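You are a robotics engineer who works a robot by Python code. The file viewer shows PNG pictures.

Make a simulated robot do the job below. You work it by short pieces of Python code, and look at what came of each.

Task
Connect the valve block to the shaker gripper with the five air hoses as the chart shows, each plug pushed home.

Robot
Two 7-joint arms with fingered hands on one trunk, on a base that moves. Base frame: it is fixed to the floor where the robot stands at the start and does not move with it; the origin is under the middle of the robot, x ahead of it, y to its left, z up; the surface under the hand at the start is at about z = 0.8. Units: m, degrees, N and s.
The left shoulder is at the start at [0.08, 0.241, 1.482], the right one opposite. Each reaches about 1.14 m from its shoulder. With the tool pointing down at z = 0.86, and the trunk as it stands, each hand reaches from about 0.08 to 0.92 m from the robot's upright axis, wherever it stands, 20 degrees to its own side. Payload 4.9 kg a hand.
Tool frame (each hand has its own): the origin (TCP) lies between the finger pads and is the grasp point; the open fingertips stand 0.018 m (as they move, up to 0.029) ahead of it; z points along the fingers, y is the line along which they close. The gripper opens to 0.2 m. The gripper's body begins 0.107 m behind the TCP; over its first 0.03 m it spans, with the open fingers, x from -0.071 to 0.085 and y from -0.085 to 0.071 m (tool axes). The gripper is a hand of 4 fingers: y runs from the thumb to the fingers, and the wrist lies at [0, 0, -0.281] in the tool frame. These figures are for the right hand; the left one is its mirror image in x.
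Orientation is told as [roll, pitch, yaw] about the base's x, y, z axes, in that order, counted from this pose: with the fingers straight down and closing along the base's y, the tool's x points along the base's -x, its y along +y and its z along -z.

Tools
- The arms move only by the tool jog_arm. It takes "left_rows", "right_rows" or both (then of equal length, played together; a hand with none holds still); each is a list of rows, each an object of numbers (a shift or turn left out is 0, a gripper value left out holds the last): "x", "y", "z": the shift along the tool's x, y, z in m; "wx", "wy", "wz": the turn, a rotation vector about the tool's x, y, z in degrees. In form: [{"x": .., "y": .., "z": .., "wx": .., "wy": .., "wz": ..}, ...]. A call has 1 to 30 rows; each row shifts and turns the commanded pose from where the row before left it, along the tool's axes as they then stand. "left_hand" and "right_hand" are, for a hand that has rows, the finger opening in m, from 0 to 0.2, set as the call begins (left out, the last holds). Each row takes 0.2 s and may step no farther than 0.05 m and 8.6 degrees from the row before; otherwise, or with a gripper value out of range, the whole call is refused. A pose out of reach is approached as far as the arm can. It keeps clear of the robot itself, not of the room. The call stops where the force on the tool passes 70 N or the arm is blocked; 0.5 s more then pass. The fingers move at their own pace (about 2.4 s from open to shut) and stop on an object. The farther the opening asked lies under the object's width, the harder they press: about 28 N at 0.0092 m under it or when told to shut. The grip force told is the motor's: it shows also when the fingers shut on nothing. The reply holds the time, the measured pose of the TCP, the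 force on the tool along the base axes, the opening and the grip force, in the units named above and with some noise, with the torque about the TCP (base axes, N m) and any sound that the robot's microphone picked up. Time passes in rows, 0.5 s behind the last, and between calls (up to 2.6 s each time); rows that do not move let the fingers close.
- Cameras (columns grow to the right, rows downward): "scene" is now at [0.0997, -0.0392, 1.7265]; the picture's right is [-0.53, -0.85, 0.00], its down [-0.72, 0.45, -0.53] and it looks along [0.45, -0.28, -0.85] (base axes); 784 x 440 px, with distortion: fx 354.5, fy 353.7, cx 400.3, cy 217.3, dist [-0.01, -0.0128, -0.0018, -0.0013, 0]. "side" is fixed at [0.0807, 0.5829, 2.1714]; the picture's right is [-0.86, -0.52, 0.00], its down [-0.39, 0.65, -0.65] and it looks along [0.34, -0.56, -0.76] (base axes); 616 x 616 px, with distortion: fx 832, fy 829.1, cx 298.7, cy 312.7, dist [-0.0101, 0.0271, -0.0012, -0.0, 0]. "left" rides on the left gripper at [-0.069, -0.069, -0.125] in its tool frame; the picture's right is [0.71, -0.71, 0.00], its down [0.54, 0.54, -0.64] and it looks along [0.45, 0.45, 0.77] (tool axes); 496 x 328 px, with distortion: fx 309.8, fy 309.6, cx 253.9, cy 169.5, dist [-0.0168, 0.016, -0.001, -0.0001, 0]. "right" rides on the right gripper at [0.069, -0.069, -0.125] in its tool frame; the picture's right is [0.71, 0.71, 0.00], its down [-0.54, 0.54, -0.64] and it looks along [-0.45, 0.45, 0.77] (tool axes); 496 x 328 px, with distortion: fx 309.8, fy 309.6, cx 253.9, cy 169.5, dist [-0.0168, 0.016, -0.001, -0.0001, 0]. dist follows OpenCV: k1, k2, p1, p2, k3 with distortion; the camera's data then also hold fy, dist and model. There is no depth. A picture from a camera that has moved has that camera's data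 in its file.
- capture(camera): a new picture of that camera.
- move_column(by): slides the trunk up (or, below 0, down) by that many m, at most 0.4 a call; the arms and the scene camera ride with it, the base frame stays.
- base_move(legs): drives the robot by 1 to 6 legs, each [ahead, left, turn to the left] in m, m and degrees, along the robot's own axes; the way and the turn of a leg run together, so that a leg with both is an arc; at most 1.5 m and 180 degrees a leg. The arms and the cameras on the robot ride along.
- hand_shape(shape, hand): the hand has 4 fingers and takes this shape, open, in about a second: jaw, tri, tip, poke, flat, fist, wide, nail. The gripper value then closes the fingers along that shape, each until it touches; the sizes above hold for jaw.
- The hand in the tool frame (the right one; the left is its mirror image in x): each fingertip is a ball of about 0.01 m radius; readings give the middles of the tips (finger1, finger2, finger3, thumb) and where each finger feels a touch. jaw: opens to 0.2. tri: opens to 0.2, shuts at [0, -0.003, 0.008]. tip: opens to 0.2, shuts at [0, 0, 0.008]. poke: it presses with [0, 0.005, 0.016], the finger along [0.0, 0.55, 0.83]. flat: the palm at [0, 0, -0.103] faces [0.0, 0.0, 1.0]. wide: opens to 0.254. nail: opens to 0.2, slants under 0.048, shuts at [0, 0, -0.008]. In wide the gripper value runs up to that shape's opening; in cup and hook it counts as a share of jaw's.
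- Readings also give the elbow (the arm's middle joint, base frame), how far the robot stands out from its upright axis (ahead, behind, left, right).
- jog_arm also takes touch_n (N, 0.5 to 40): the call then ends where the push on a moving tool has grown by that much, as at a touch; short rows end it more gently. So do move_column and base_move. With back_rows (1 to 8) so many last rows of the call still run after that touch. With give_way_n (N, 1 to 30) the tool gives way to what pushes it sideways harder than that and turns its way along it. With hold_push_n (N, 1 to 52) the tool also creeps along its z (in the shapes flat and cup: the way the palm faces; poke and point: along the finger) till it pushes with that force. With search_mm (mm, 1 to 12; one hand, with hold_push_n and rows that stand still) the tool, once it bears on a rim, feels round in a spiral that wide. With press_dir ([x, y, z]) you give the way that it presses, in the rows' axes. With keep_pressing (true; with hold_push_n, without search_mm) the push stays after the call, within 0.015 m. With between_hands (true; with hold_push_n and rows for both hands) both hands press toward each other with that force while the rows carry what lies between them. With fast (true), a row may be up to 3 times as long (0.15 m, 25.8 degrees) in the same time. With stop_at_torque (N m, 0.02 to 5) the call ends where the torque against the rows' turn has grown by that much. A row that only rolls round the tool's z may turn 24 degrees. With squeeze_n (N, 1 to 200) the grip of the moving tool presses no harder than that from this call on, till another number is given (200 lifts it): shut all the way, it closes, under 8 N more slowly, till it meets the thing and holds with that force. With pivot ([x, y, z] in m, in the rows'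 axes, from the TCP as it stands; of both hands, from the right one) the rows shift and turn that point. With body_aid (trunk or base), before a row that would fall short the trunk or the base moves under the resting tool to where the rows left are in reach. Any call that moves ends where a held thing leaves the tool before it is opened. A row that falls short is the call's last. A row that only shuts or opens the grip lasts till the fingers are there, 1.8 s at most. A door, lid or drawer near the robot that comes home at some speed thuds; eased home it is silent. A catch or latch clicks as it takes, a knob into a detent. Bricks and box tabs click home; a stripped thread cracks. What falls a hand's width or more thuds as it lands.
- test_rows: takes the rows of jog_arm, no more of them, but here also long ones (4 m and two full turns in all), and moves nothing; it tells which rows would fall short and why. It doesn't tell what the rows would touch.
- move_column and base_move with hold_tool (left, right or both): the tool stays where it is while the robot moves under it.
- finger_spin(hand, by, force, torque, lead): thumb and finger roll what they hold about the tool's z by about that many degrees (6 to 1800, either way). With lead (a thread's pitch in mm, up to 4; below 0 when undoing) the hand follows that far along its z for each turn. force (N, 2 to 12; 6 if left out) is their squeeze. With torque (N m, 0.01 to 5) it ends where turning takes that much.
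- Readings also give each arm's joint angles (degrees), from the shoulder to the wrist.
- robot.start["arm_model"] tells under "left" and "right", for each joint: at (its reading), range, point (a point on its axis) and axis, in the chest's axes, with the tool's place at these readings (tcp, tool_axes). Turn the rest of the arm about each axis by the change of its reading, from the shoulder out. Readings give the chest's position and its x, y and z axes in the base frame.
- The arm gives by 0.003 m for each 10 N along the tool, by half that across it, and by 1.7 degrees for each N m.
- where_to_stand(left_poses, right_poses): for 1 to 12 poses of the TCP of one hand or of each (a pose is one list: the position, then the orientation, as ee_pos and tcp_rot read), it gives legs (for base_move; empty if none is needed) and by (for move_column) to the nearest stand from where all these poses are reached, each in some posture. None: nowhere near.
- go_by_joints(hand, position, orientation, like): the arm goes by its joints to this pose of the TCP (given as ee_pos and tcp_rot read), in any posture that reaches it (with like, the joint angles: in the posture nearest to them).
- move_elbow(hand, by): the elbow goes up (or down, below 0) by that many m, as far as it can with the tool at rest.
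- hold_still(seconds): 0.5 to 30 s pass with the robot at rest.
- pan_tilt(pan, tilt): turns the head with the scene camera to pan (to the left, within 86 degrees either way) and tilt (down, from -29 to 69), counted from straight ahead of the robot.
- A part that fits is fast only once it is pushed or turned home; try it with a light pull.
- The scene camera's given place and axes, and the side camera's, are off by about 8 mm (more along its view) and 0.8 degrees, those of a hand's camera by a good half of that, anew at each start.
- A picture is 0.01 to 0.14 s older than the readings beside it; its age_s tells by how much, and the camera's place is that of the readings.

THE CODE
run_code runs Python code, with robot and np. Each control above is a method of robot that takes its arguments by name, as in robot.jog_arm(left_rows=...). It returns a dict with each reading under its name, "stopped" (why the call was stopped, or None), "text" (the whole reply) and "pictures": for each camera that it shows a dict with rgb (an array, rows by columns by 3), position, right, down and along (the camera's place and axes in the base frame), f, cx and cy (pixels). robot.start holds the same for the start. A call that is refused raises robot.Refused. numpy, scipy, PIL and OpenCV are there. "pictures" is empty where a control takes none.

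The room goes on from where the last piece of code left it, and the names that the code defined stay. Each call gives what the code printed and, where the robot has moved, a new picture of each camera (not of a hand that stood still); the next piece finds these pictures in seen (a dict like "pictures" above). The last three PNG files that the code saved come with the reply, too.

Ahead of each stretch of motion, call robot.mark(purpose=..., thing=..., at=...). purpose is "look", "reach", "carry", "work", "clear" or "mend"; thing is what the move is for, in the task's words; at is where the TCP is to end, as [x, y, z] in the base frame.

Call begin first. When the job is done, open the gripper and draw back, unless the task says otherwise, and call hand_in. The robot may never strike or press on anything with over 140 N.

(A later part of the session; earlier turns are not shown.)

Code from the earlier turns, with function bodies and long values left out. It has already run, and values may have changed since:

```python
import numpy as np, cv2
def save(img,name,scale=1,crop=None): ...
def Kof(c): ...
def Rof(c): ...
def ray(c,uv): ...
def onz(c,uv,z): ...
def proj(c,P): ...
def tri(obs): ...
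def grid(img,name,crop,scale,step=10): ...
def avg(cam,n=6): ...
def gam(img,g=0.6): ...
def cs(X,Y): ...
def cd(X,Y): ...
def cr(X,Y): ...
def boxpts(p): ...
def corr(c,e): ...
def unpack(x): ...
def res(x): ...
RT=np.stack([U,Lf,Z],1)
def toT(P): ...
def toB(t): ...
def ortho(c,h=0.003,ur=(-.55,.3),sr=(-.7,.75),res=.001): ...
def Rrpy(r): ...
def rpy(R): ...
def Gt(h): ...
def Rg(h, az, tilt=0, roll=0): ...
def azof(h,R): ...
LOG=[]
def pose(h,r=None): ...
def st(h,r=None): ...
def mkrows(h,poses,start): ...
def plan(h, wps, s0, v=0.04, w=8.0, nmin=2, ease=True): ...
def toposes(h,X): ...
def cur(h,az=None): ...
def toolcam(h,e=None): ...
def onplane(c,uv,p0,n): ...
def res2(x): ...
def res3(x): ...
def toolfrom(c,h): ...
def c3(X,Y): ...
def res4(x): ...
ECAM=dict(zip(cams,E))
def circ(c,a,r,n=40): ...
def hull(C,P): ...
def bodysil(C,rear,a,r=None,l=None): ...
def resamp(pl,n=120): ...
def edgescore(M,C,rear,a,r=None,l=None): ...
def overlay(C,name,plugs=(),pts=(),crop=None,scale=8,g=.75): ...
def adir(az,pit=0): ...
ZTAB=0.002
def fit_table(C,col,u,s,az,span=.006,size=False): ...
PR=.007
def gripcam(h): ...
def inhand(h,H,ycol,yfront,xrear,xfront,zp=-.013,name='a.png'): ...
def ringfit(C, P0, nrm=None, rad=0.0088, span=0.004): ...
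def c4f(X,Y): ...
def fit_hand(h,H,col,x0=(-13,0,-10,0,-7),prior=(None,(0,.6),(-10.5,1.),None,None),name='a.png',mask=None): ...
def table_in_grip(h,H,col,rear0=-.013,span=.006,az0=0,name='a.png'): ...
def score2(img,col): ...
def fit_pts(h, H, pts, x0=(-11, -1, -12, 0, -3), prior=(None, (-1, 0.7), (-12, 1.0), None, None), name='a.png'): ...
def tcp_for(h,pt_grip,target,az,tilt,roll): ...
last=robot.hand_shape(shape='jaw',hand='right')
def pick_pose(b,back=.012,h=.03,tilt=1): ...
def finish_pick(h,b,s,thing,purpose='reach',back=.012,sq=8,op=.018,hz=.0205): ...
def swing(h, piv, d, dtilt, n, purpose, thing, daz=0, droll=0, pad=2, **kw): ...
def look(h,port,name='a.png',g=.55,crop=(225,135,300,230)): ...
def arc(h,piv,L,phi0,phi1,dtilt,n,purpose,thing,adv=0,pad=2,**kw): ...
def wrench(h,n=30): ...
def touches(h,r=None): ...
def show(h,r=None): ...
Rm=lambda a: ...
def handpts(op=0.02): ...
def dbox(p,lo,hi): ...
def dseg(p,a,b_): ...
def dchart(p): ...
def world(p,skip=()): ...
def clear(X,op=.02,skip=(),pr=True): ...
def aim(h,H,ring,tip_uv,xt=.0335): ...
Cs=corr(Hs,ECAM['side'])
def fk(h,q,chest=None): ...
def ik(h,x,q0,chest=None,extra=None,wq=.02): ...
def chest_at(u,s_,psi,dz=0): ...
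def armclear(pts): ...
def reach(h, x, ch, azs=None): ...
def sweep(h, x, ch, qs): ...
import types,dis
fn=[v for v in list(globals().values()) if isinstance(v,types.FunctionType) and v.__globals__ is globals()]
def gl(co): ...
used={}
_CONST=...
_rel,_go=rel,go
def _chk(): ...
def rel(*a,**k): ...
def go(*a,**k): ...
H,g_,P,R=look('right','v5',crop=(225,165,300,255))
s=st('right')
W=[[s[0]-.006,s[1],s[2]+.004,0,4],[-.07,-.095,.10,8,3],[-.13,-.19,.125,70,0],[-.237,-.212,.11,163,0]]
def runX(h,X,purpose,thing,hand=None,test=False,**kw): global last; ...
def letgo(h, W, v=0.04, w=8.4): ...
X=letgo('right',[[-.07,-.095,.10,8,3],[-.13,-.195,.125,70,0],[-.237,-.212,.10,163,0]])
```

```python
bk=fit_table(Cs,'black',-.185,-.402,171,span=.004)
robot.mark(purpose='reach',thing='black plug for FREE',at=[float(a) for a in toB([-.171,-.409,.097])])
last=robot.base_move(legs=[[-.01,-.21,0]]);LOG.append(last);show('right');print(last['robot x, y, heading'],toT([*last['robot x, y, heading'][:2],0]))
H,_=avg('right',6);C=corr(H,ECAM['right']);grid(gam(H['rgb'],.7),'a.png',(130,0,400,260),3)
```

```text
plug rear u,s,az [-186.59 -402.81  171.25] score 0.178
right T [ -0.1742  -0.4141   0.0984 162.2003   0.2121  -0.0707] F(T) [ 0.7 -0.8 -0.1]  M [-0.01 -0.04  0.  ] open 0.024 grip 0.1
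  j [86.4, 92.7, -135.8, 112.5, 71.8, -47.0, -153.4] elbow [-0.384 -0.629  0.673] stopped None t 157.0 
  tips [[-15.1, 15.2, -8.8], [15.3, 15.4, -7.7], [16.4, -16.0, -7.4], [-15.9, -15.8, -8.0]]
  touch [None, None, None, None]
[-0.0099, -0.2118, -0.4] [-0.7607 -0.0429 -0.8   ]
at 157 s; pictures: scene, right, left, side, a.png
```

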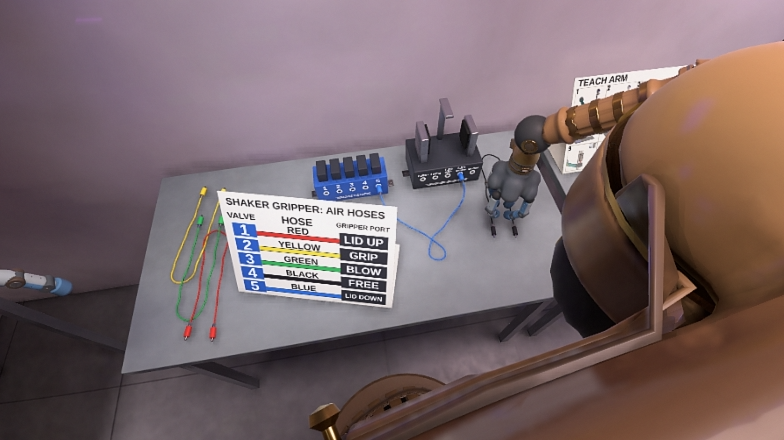

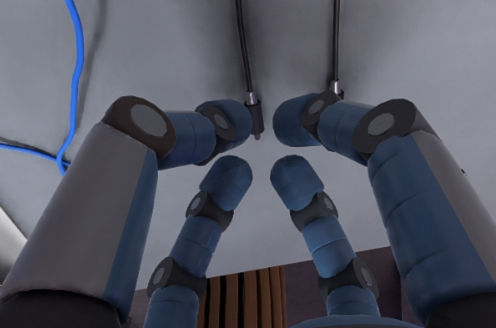

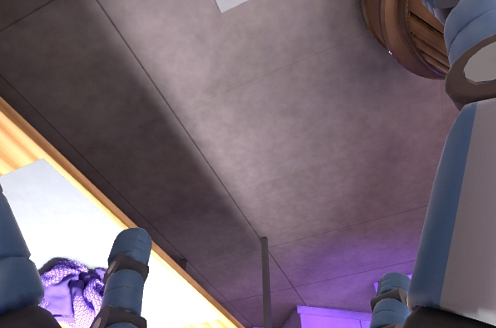

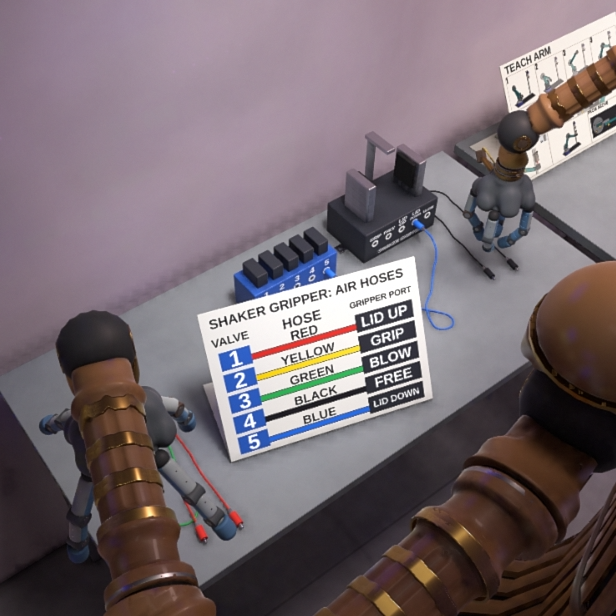

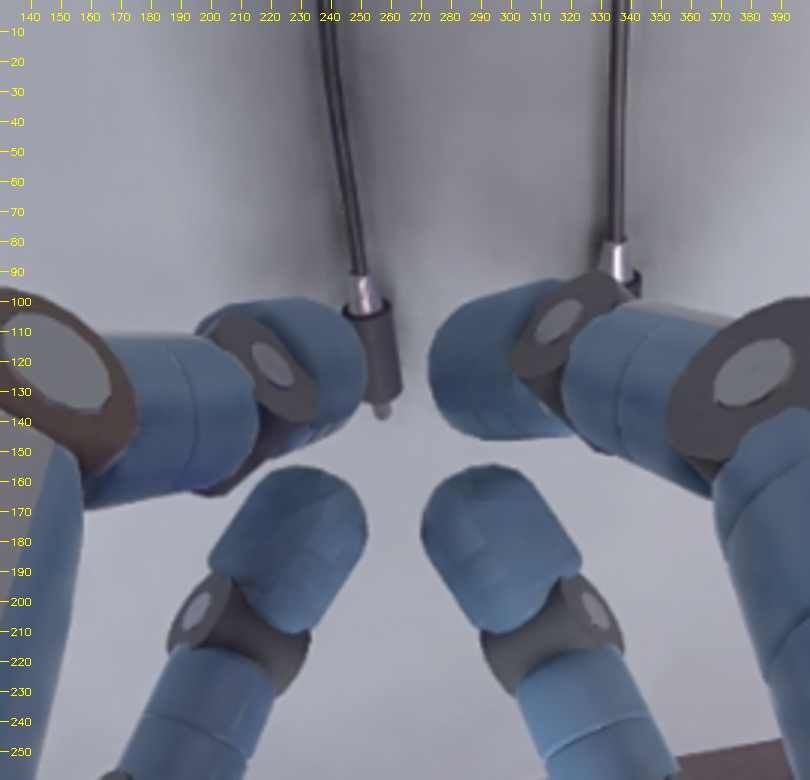

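```python
b,c,s=table_in_grip('right',H,'black',rear0=.015,span=.008,az0=9,name='b.png')
t=np.array([b[0],b[1],0])-adir(b[2])*.021
W=[[t[0],t[1],.05,b[2]-1,.3,0],[t[0],t[1],.028,b[2],.3,0]]
print(go('right',W,'','',v=.025,test=True))
r=go('right',W,'reach','black plug for FREE',v=.025,hand=.024)
H,_=avg('right',6)
b,c,s=table_in_grip('right',H,'black',rear0=.021,span=.005)
```

```text
plug rear u,s,az [-182.67 -404.05  169.32] score 0.104
tool [ -0.1724  -0.4144   0.0985 162.2325   0.1799  -0.1494] centre in grip frame [ 25.6  -4.9 -89.6] yaw 7.1
5 rows
every row is in reach
right fingertips at the last pose, as now bent (base frame): [[0.413, -0.794, 0.82], [0.388, -0.777, 0.82], [0.404, -0.751, 0.82], [0.43, -0.768, 0.82]]
right T [ -0.163   -0.4064   0.0285 169.1014   0.495   -0.0707] F(T) [-1.  -0.3 -0.1]  M [ 0.02  0.01 -0.01] open 0.024 grip 0.1
  j [82.5, 86.0, -139.2, 103.8, 69.6, -44.2, -160.7] elbow [-0.36  -0.608  0.616] stopped None t 158.4 
  tips [[-15.1, 15.2, -8.8], [15.3, 15.4, -7.7], [16.4, -16.0, -7.4], [-15.9, -15.8, -8.0]]
  touch [None, None, None, None]
plug rear u,s,az [-182.79 -404.28  168.92] score 0.112
tool [ -0.1627  -0.4074   0.0277 169.1415   0.4695  -0.0997] centre in grip frame [ 33.2   0.7 -19. ] yaw -0.2
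at 158 s; pictures: scene, right, side, b.png, a.png
```

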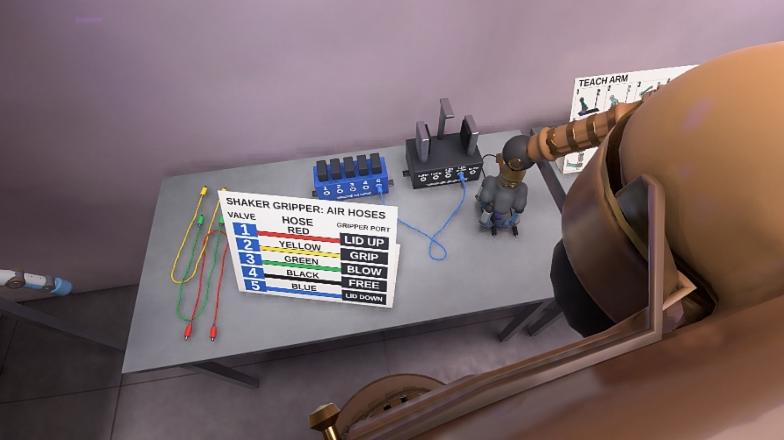

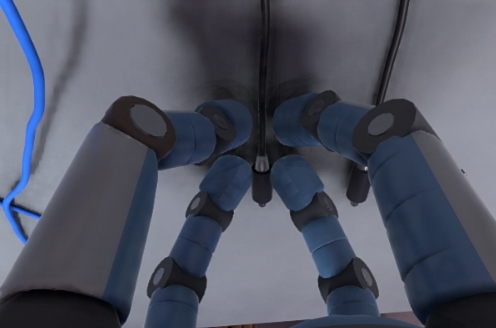

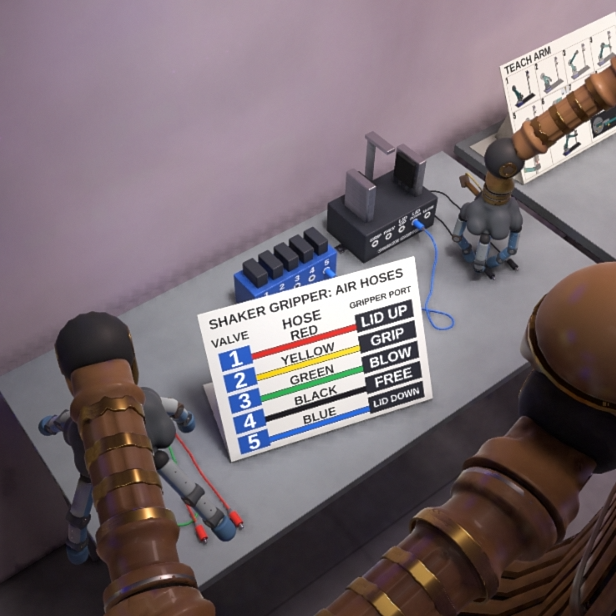

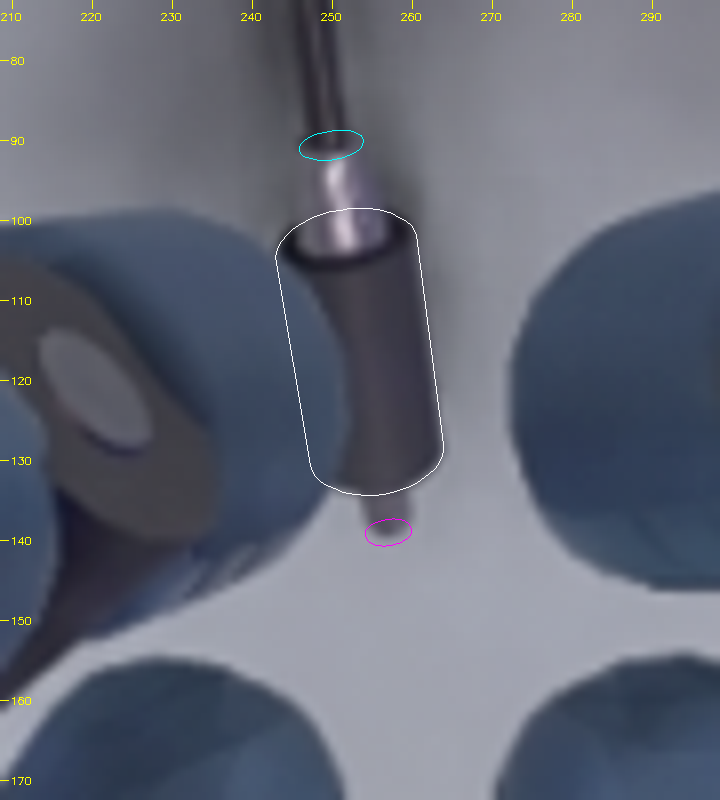

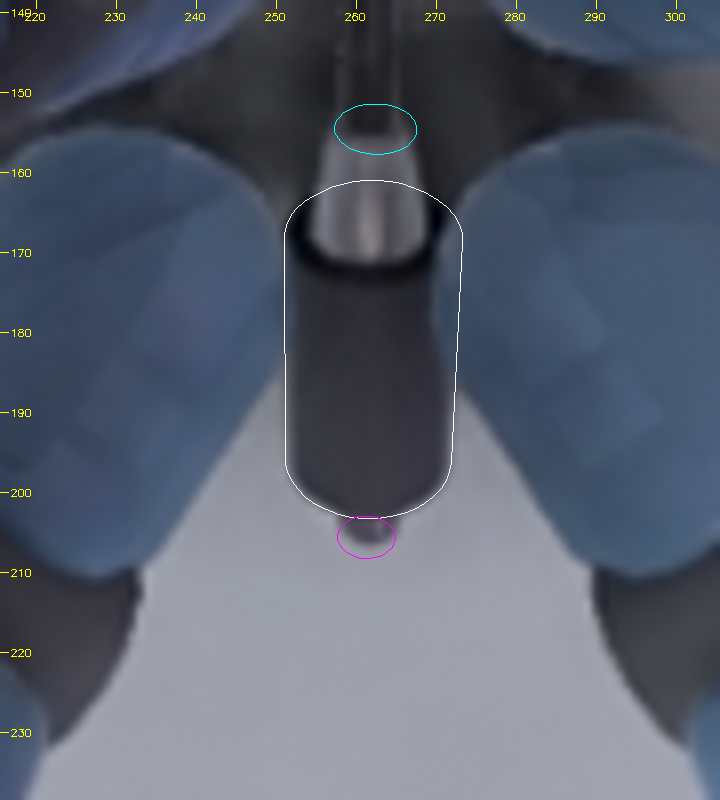

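```python
def grab(h,b,s,thing,purpose='reach',back=.0177,hz=.019,sq=8):
    t=np.array([b[0],b[1],0])-adir(b[2])*back;d=np.r_[t[:2]-s[:2],hz-s[2]];da=(b[2]-s[3]+180)%360-180
    n=max(2,int(np.ceil(abs(d[2])/.0055)));w=np.array([.6,.4]+[0]*(n-2));v=np.r_[np.ones(n-1),.7];v=v/v.sum()
    rel(h,[[d[0]*k,d[1]*k,d[2]*j,da*k] for k,j in zip(w,v)],purpose,thing)
    return rel(h,[[0,0,0]]*5,purpose,thing,hand=.002,squeeze_n=sq)
grab('right',b,s,'black plug for FREE')
H0,_=avg('right',3);grid(gam(H0['rgb'],.6),'b.png',(190,70,330,260),4)
r=rel('right',[[0,0,.004],[0,0,.005],[-.002,.001,.006,-3]],'carry','black plug to FREE')
H,_=avg('right',4);grid(gam(H['rgb'],.6),'a.png',(190,70,330,260),5)
```

```text
right T [ -0.1665  -0.4059   0.0193 169.0003   0.2121  -0.0707] F(T) [0.7 0.9 0.7]  M [-0.01 -0.02 -0.01] open 0.0241 grip 0.0
  j [82.4, 85.1, -139.7, 103.1, 68.7, -43.8, -160.4] elbow [-0.36  -0.609  0.61 ] stopped None t 159.1 
  tips [[-15.1, 15.2, -8.8], [15.3, 15.4, -7.7], [16.4, -16.0, -7.4], [-15.9, -15.8, -8.0]]
  touch [[-15.6, 13.1, -19.4], None, None, [-19.7, -13.4, -19.5]]
right T [ -0.1648  -0.4073   0.024  169.0999   0.      -0.1414] F(T) [ 0.4 -0.2  4.4] mean M [-0.09 -0.08  0.03] open 0.0001 grip 7.9
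  j [82.5, 85.4, -139.5, 103.4, 68.5, -43.9, -160.2] elbow [-0.358 -0.611  0.611] stopped None t 160.6 
  tips [[-4.1, 6.5, -12.2], [12.1, 10.5, -8.5], [10.9, -10.0, -8.0], [-4.9, -5.2, -11.2]]
  touch [[-5.9, 4.0, -17.5], None, None, None]
right T [ -0.1669  -0.4054   0.0349 166.0006   0.2828  -0.1414] F(T) [-0.6  0.7  0.7]  M [ 0.   -0.01  0.05] open 0.0001 grip 8.0
  j [83.2, 86.2, -138.6, 105.2, 68.8, -45.1, -156.9] elbow [-0.367 -0.611  0.62 ] stopped None t 162.0 
  tips [[-3.1, 6.2, -11.8], [10.8, 9.0, -8.9], [9.3, -8.1, -8.0], [-4.8, -5.2, -9.9]]
  touch [None, None, None, None]
at 162 s; pictures: scene, right, side, b.png, a.png
```

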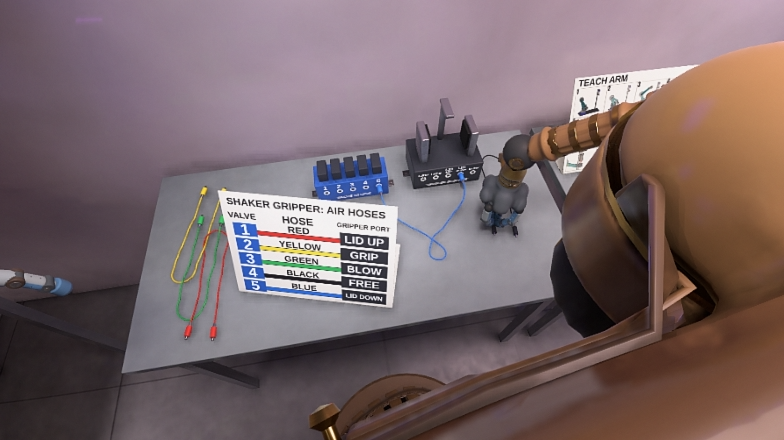

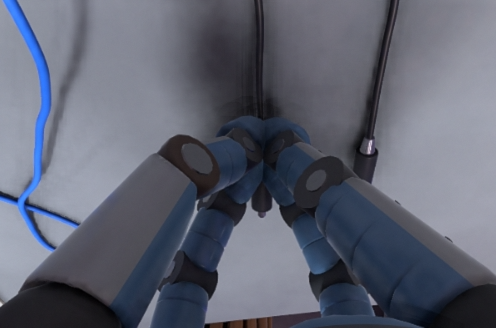

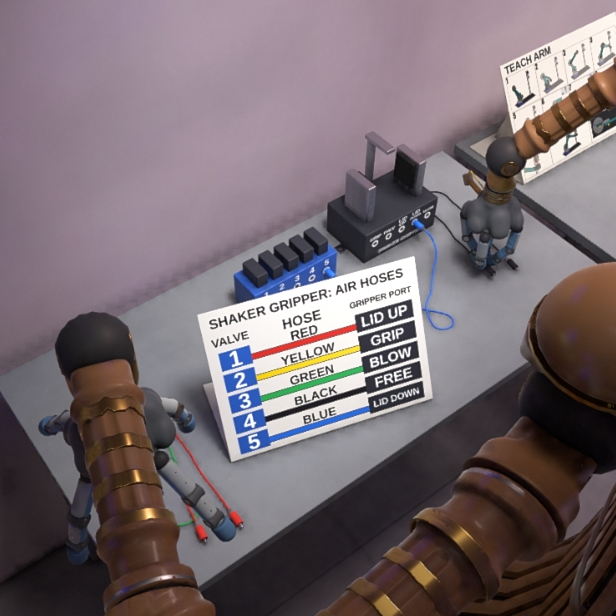

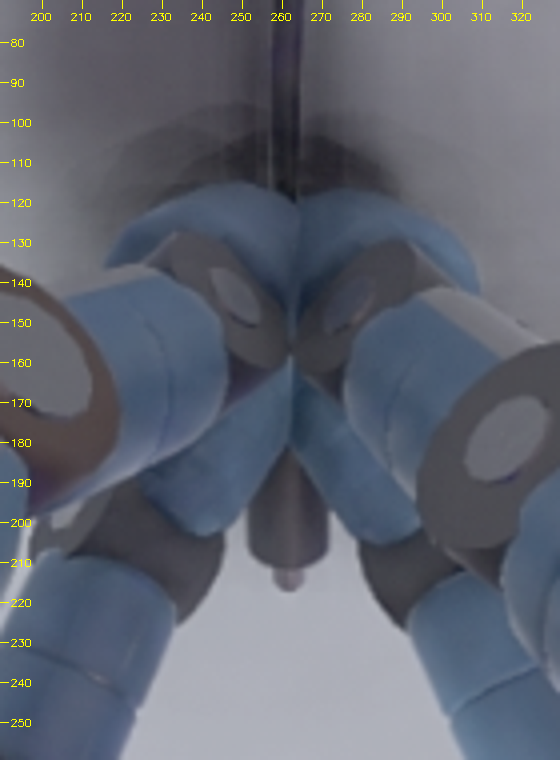

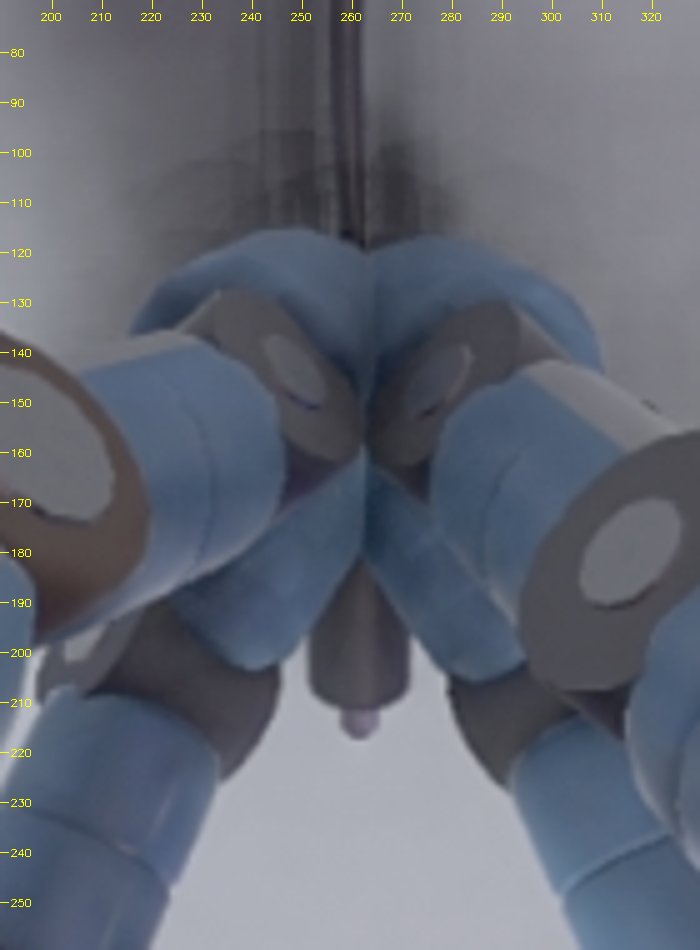

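```python
W=[[-.195,-.388,.055,140,0,0],[-.21,-.345,.062,100,0,0],[-.19,-.295,.063,55,0,0]]
X=plan('right',W,st('right'),v=.02,w=8);clear(X);print(len(X),runX('right',X,'','',test=True))
r=runX('right',X,'carry','black plug to FREE')
H,_=avg('right',4);grid(gam(H['rgb'],.6),'a.png',(130,0,400,260),3)
```

```text
{'table': (np.float64(21.0), 'RLdistal', 0)}
16 every row is in reach
right fingertips at the last pose, as now bent (base frame): [[0.419, -0.657, 0.85], [0.428, -0.646, 0.854], [0.436, -0.661, 0.854], [0.423, -0.667, 0.852]]
right T [-0.1906 -0.2939  0.0592 54.9002 -0.1414  0.1414] F(T) [-0.5 -0.6  0.3]  M [0.04 0.01 0.01] open 0.0001 grip 8.2
  j [94.3, 64.1, -121.2, 115.3, 52.2, -76.3, -45.2] elbow [-0.448 -0.602  0.464] stopped None t 166.0 
  tips [[-5.2, 6.7, -9.5], [9.8, 8.3, -6.4], [9.3, -8.1, -8.0], [-4.9, -4.7, -9.4]]
  touch [None, None, None, None]
at 166 s; pictures: scene, right, side, a.png
```

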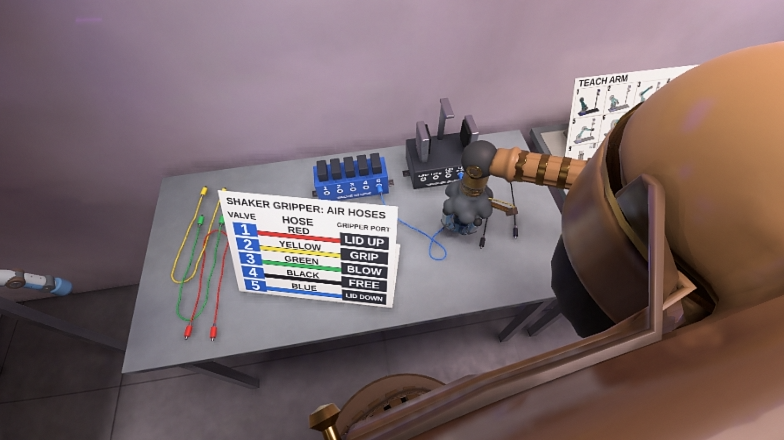

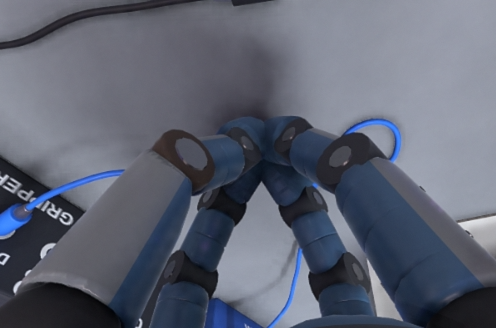

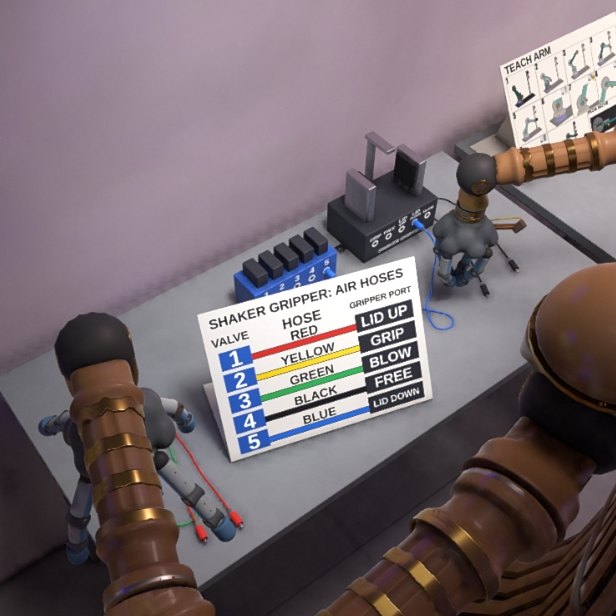

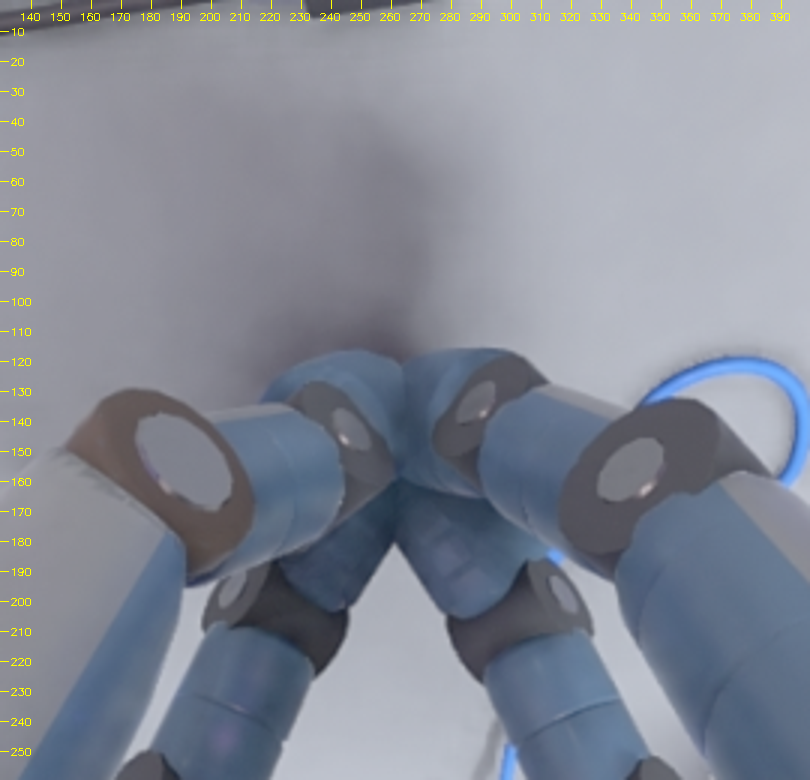

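```python
Hs,_=avg('side',8);Cs=corr(Hs,ECAM['side'])
p=toT(onz(Cs,(482,285),.809));print(p)
bk=fit_table(Cs,'black',p[0],p[1],165,span=.006);overlay(Cs,'b.png',[(toB([bk[0],bk[1],ZTAB+PR]),RT@adir(bk[2]))])
bk=(bk[0]+.0038,bk[1]-.0013,bk[2])
t=np.array([bk[0],bk[1],0])-adir(bk[2])*.021
W=[[t[0],t[1],.052,bk[2]-2,.3,0]]
X=plan('right',W,st('right'),v=.03,w=8.4);clear(X);print(len(X),runX('right',X,'','',test=True))
```

```text
[-0.2173 -0.3621  0.009 ]
plug rear u,s,az [-218.49 -362.2   152.54] score 0.199
{'table': (np.float64(34.9), 'RLdistal', 13)}
14 every row is in reach
right fingertips at the last pose, as now bent (base frame): [[0.388, -0.739, 0.846], [0.377, -0.729, 0.848], [0.39, -0.719, 0.847], [0.397, -0.732, 0.846]]
at 166 s; pictures: scene, side, b.png
```

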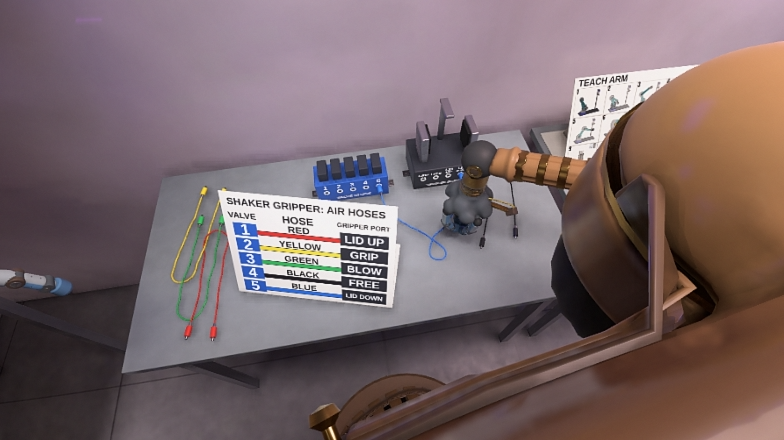

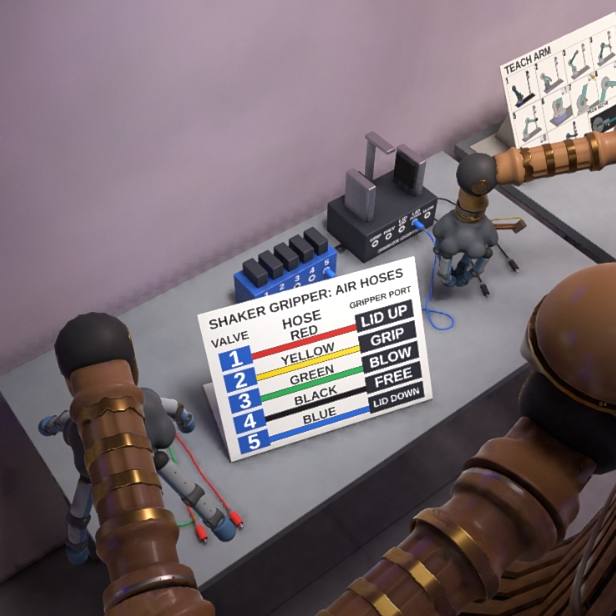

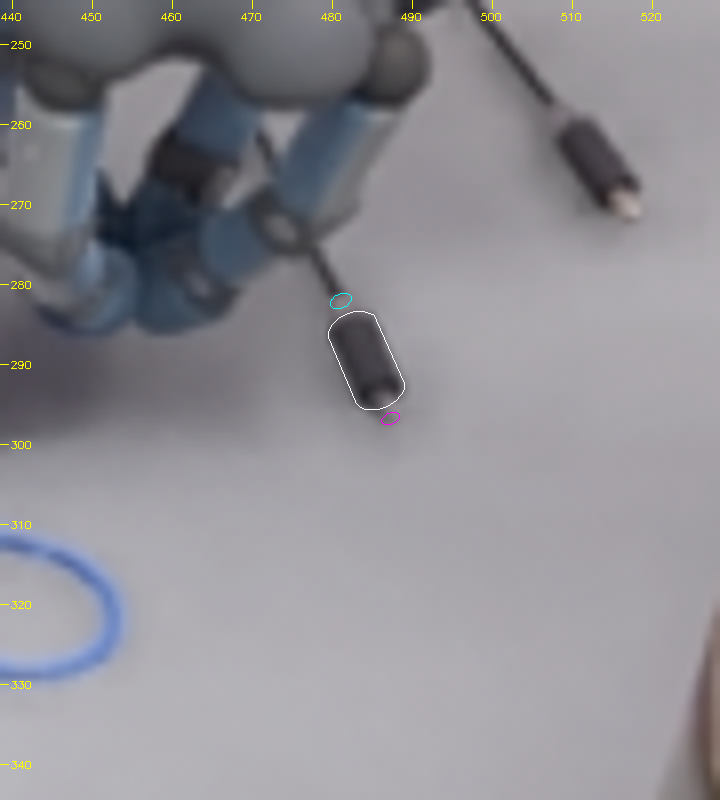

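```python
W=[[t[0],t[1],.04,bk[2]-2,.3,0]]
X=plan('right',[[-.195,-.335,.058,105,0,0]]+W,st('right'),v=.03,w=8.4)
r=runX('right',X,'mend','black plug for FREE, new grip',hand=.024)
H,_=avg('right',6)
b,c,s=table_in_grip('right',H,'black',rear0=.021,span=.006)
```

```text
right T [ -0.1943  -0.3773   0.0436 150.7997   0.0707  -0.3536] F(T) [-0.1 -0.   0.3]  M [ 0.02 -0.01  0.02] open 0.0244 grip 0.0
  j [86.1, 84.7, -137.1, 111.7, 62.1, -49.5, -135.9] elbow [-0.383 -0.62   0.607] stopped None t 169.2 
  tips [[-14.7, 15.0, -7.3], [15.6, 15.6, -8.2], [14.8, -14.4, -8.2], [-15.7, -15.1, -8.4]]
  touch [None, None, None, None]
plug rear u,s,az [-215.6  -364.07  152.18] score 0.111
tool [ -0.194   -0.3783   0.044  150.8322  -0.114   -0.3203] centre in grip frame [ 38.8  -1.5 -34.9] yaw 1.3
at 169 s; pictures: scene, right, side, a.png
```

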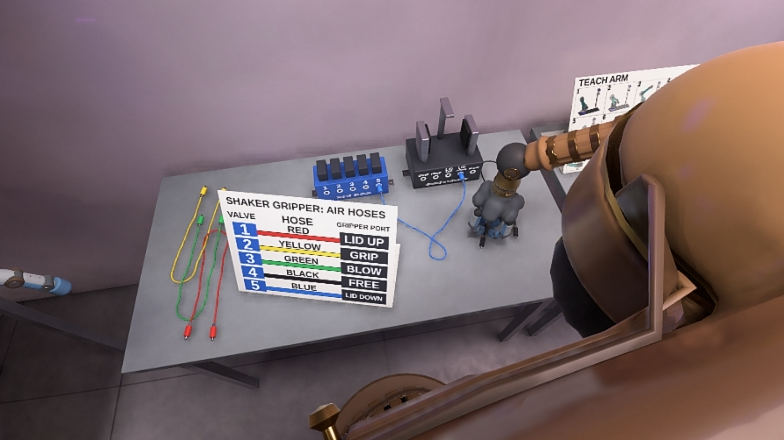

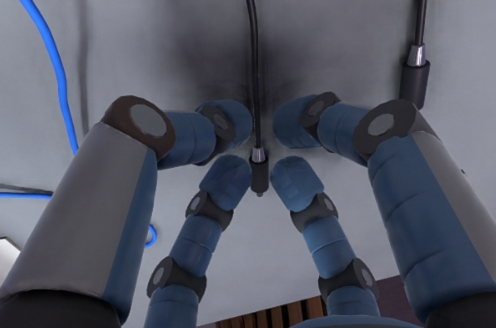

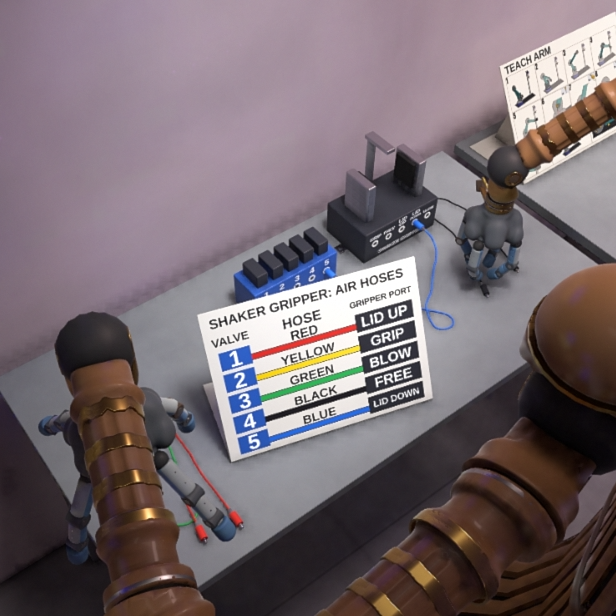

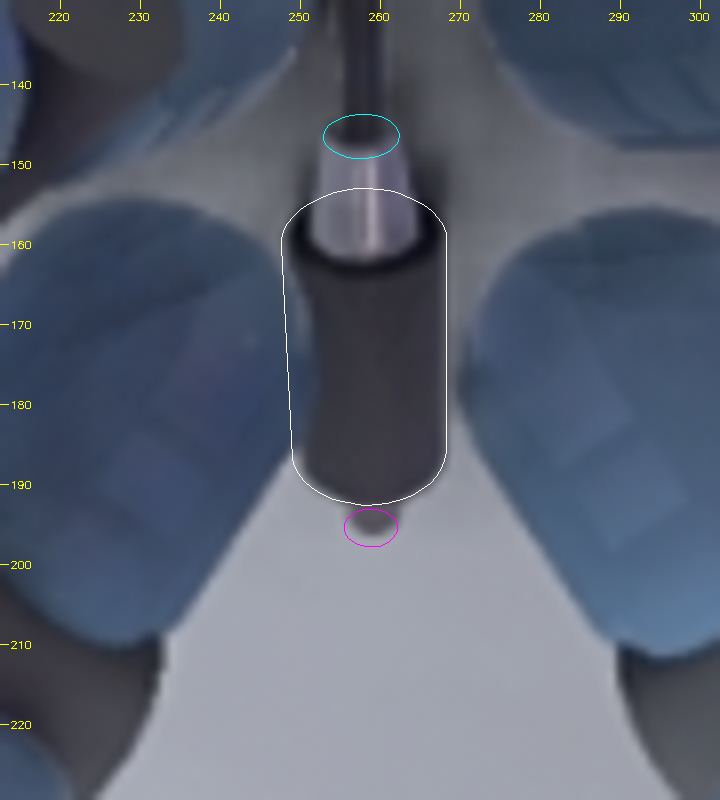

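```python
def grab(h,b,s,thing,purpose='reach',back=.0177,hz=.019,sq=12,op=.005):
    t=np.array([b[0],b[1],0])-adir(b[2])*back;d=np.r_[t[:2]-s[:2],hz-s[2]];da=(b[2]-s[3]+180)%360-180
    n=max(2,int(np.ceil(abs(d[2])/.008)));w=np.array([.6,.4]+[0]*(n-2));v=np.r_[np.ones(n-1),.6];v=v/v.sum()
    rel(h,[[d[0]*k,d[1]*k,d[2]*j,da*k,-s[4]*k,-s[5]*k] for k,j in zip(w,v)],purpose,thing)
    return rel(h,[[0,0,0]]*4,purpose,thing,hand=op,squeeze_n=sq)
grab('right',b,s,'black plug for FREE, new grip','mend')
H,_=avg('right',4);grid(gam(H['rgb'],.6),'a.png',(190,70,330,260),5)
```

```text
right T [ -0.2015  -0.3696   0.019  151.8985   0.2828   0.4243] F(T) [ 0.  -0.9  5.9]  M [ 0.07 -0.06 -0.02] open 0.0249 grip 0.1
  j [84.9, 82.2, -138.6, 109.6, 60.4, -49.3, -135.8] elbow [-0.378 -0.613  0.585] stopped None t 170.5 
  tips [[-14.7, 15.0, -7.3], [15.6, 15.6, -8.2], [14.8, -14.4, -8.2], [-14.0, -14.7, -8.4]]
  touch [[-18.0, 8.8, -18.8], [16.2, 11.0, -13.8], [11.5, -15.2, -16.9], [-15.5, -15.1, -19.1]]
right T [ -0.2009  -0.3702   0.0171 151.8979   0.3535   0.495 ] F(T) [0.6 0.1 4.7] mean M [-0.    0.01  0.  ] open 0.0125 grip 6.9
  j [84.8, 82.2, -138.6, 109.5, 60.5, -49.3, -135.9] elbow [-0.378 -0.614  0.586] stopped None t 171.8 
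  tips [[-6.8, 8.3, -5.9], [8.6, 10.2, -4.1], [8.4, -8.3, -6.3], [-8.2, -7.6, -6.0]]
  touch [None, [6.2, 5.0, -8.1], None, None]
at 172 s; pictures: scene, right, side, a.png
```

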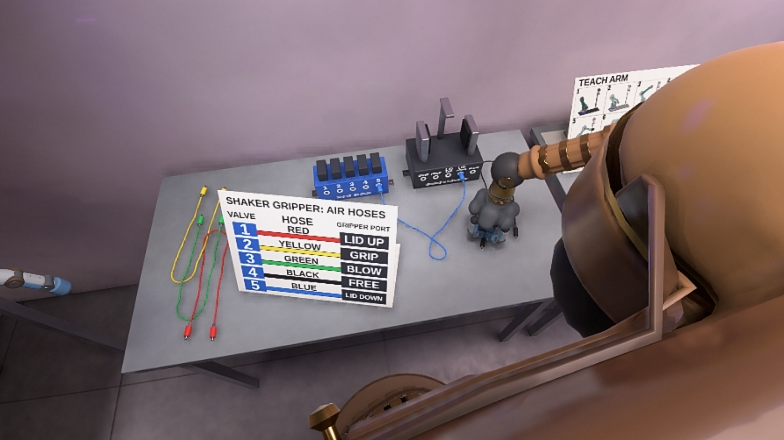

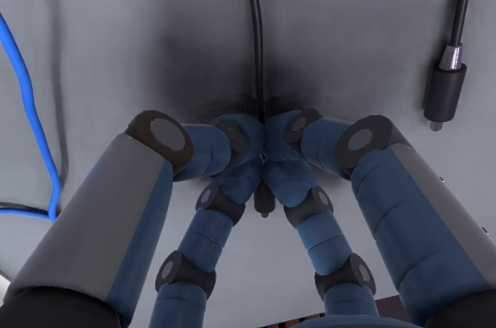

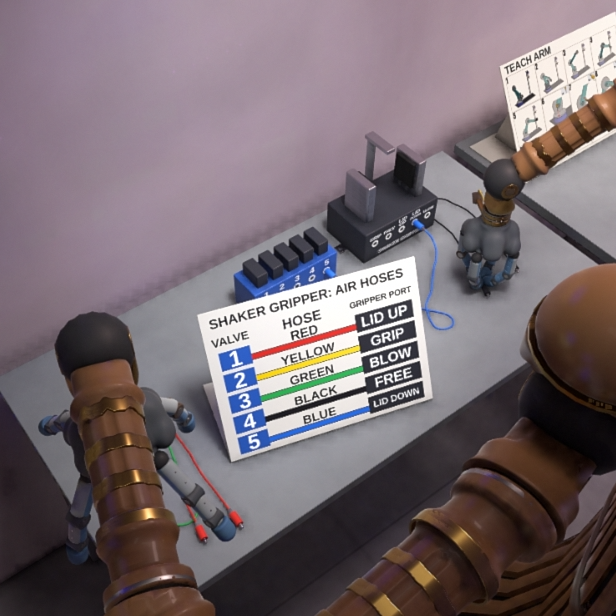

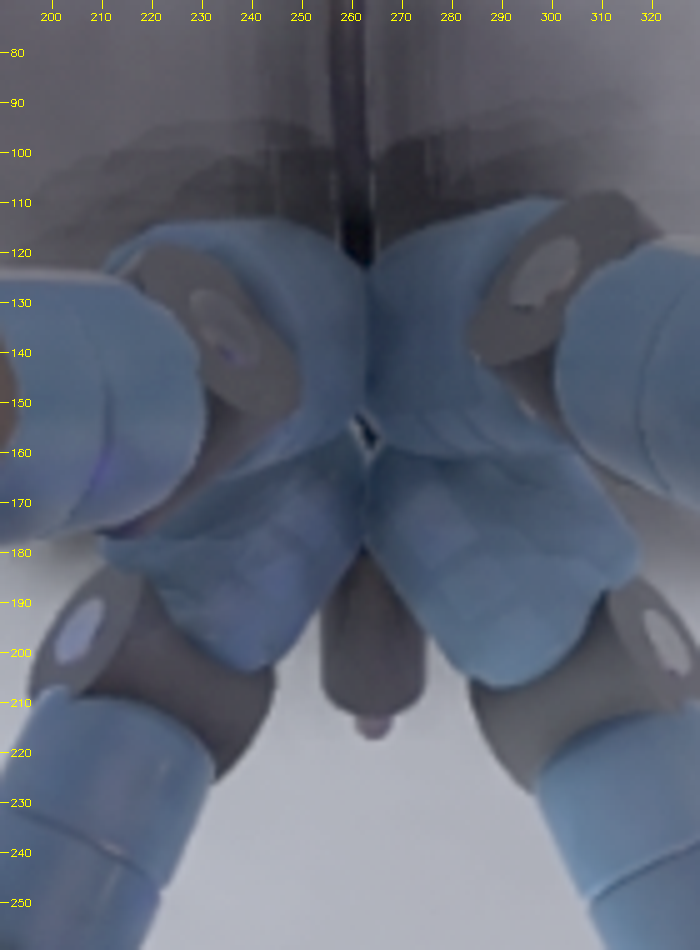

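```python
s=st('right')
W=[[s[0]-.004,s[1]+.002,.026,149,0,0],[-.226,-.345,.029,122,0,0],[-.234,-.312,.034,92,0,0]]
X=plan('right',W,s,v=.012,w=7);print(len(X))
r=runX('right',X,'carry','black plug to FREE')
H,_=avg('right',4);grid(gam(H['rgb'],.6),'a.png',(130,0,400,260),3)
```

```text
12
right T [-0.2349 -0.3114  0.0358 92.0998  0.1414 -0.4243] F(T) [-0.1 -0.5 -0.4]  M [0.01 0.   0.01] open 0.0071 grip 4.6
  j [96.3, 68.1, -129.9, 117.4, 49.2, -68.8, -78.5] elbow [-0.464 -0.617  0.489] stopped None t 174.6 
  tips [[-6.4, 7.6, -7.1], [9.1, 10.2, -6.3], [7.6, -6.4, -7.1], [-7.1, -7.0, -6.6]]
  touch [None, None, None, None]
at 175 s; pictures: scene, right, side, a.png
```

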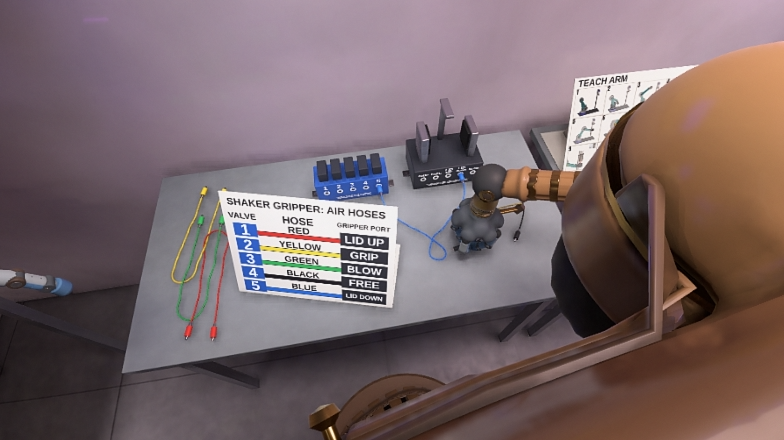

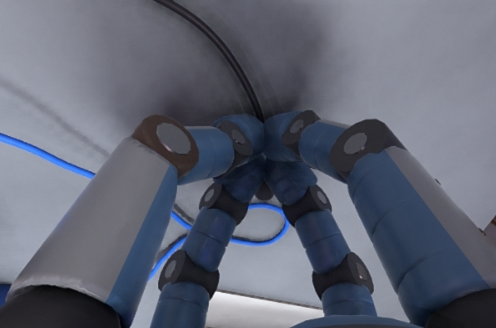

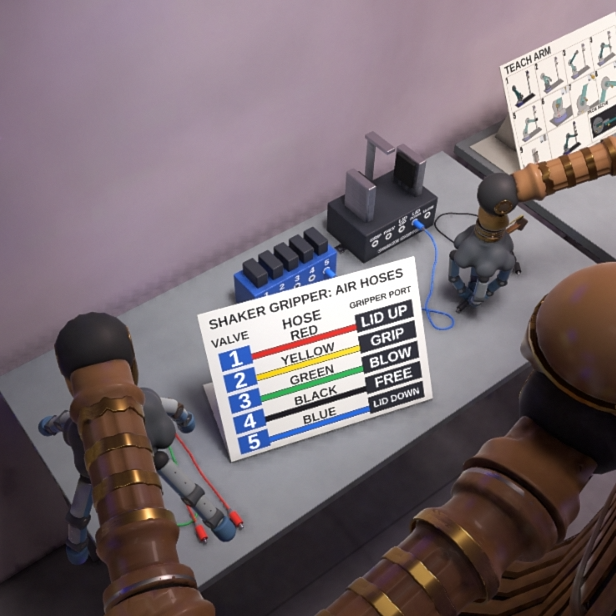

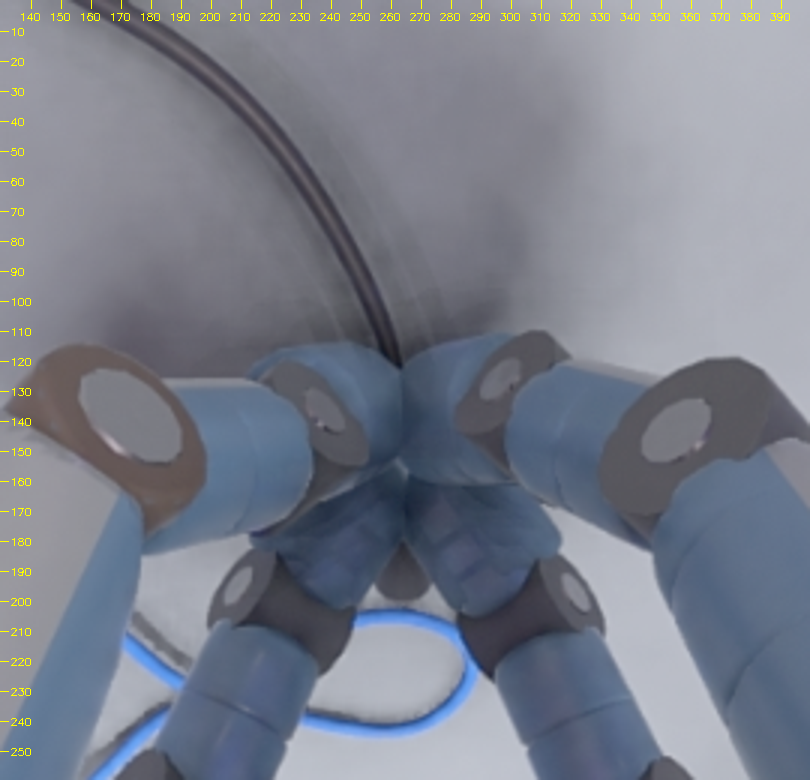

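```python
H,_=avg('right',10);grid(gam(H['rgb'],.5),'a.png',(225,100,300,215),9)
Hs,_=avg('side',12);Cs=corr(Hs,ECAM['side']);grid(gam(Hs['rgb'],.7),'b.png',(430,200,540,330),8)
Hc,_=avg('scene',12);Cc=corr(Hc,ECAM['scene']);grid(gam(Hc['rgb'],.7),'c.png',(435,210,510,275),12)
P,R=toolfrom(H,'right');G=R@Gt('right')
for nm,g in (('tcp',[0,0,0]),('front tips',[.009,0,-.007]),('level front',[.044,0,-.013]),('level tip',[.053,0,-.013])):
    print(nm,proj(Cs,P+G@np.array(g))[0].round(1),proj(Cc,P+G@np.array(g))[0].round(1))
```

```text
tcp [473.2 291.4] [469.5 241.1]
front tips [469.9 295.4] [466.1 242.8]
level front [458.3 304.8] [454.1 246.1]
level tip [455.4 306.7] [451.1 246.7]
at 175 s; pictures: a.png, b.png, c.png
```

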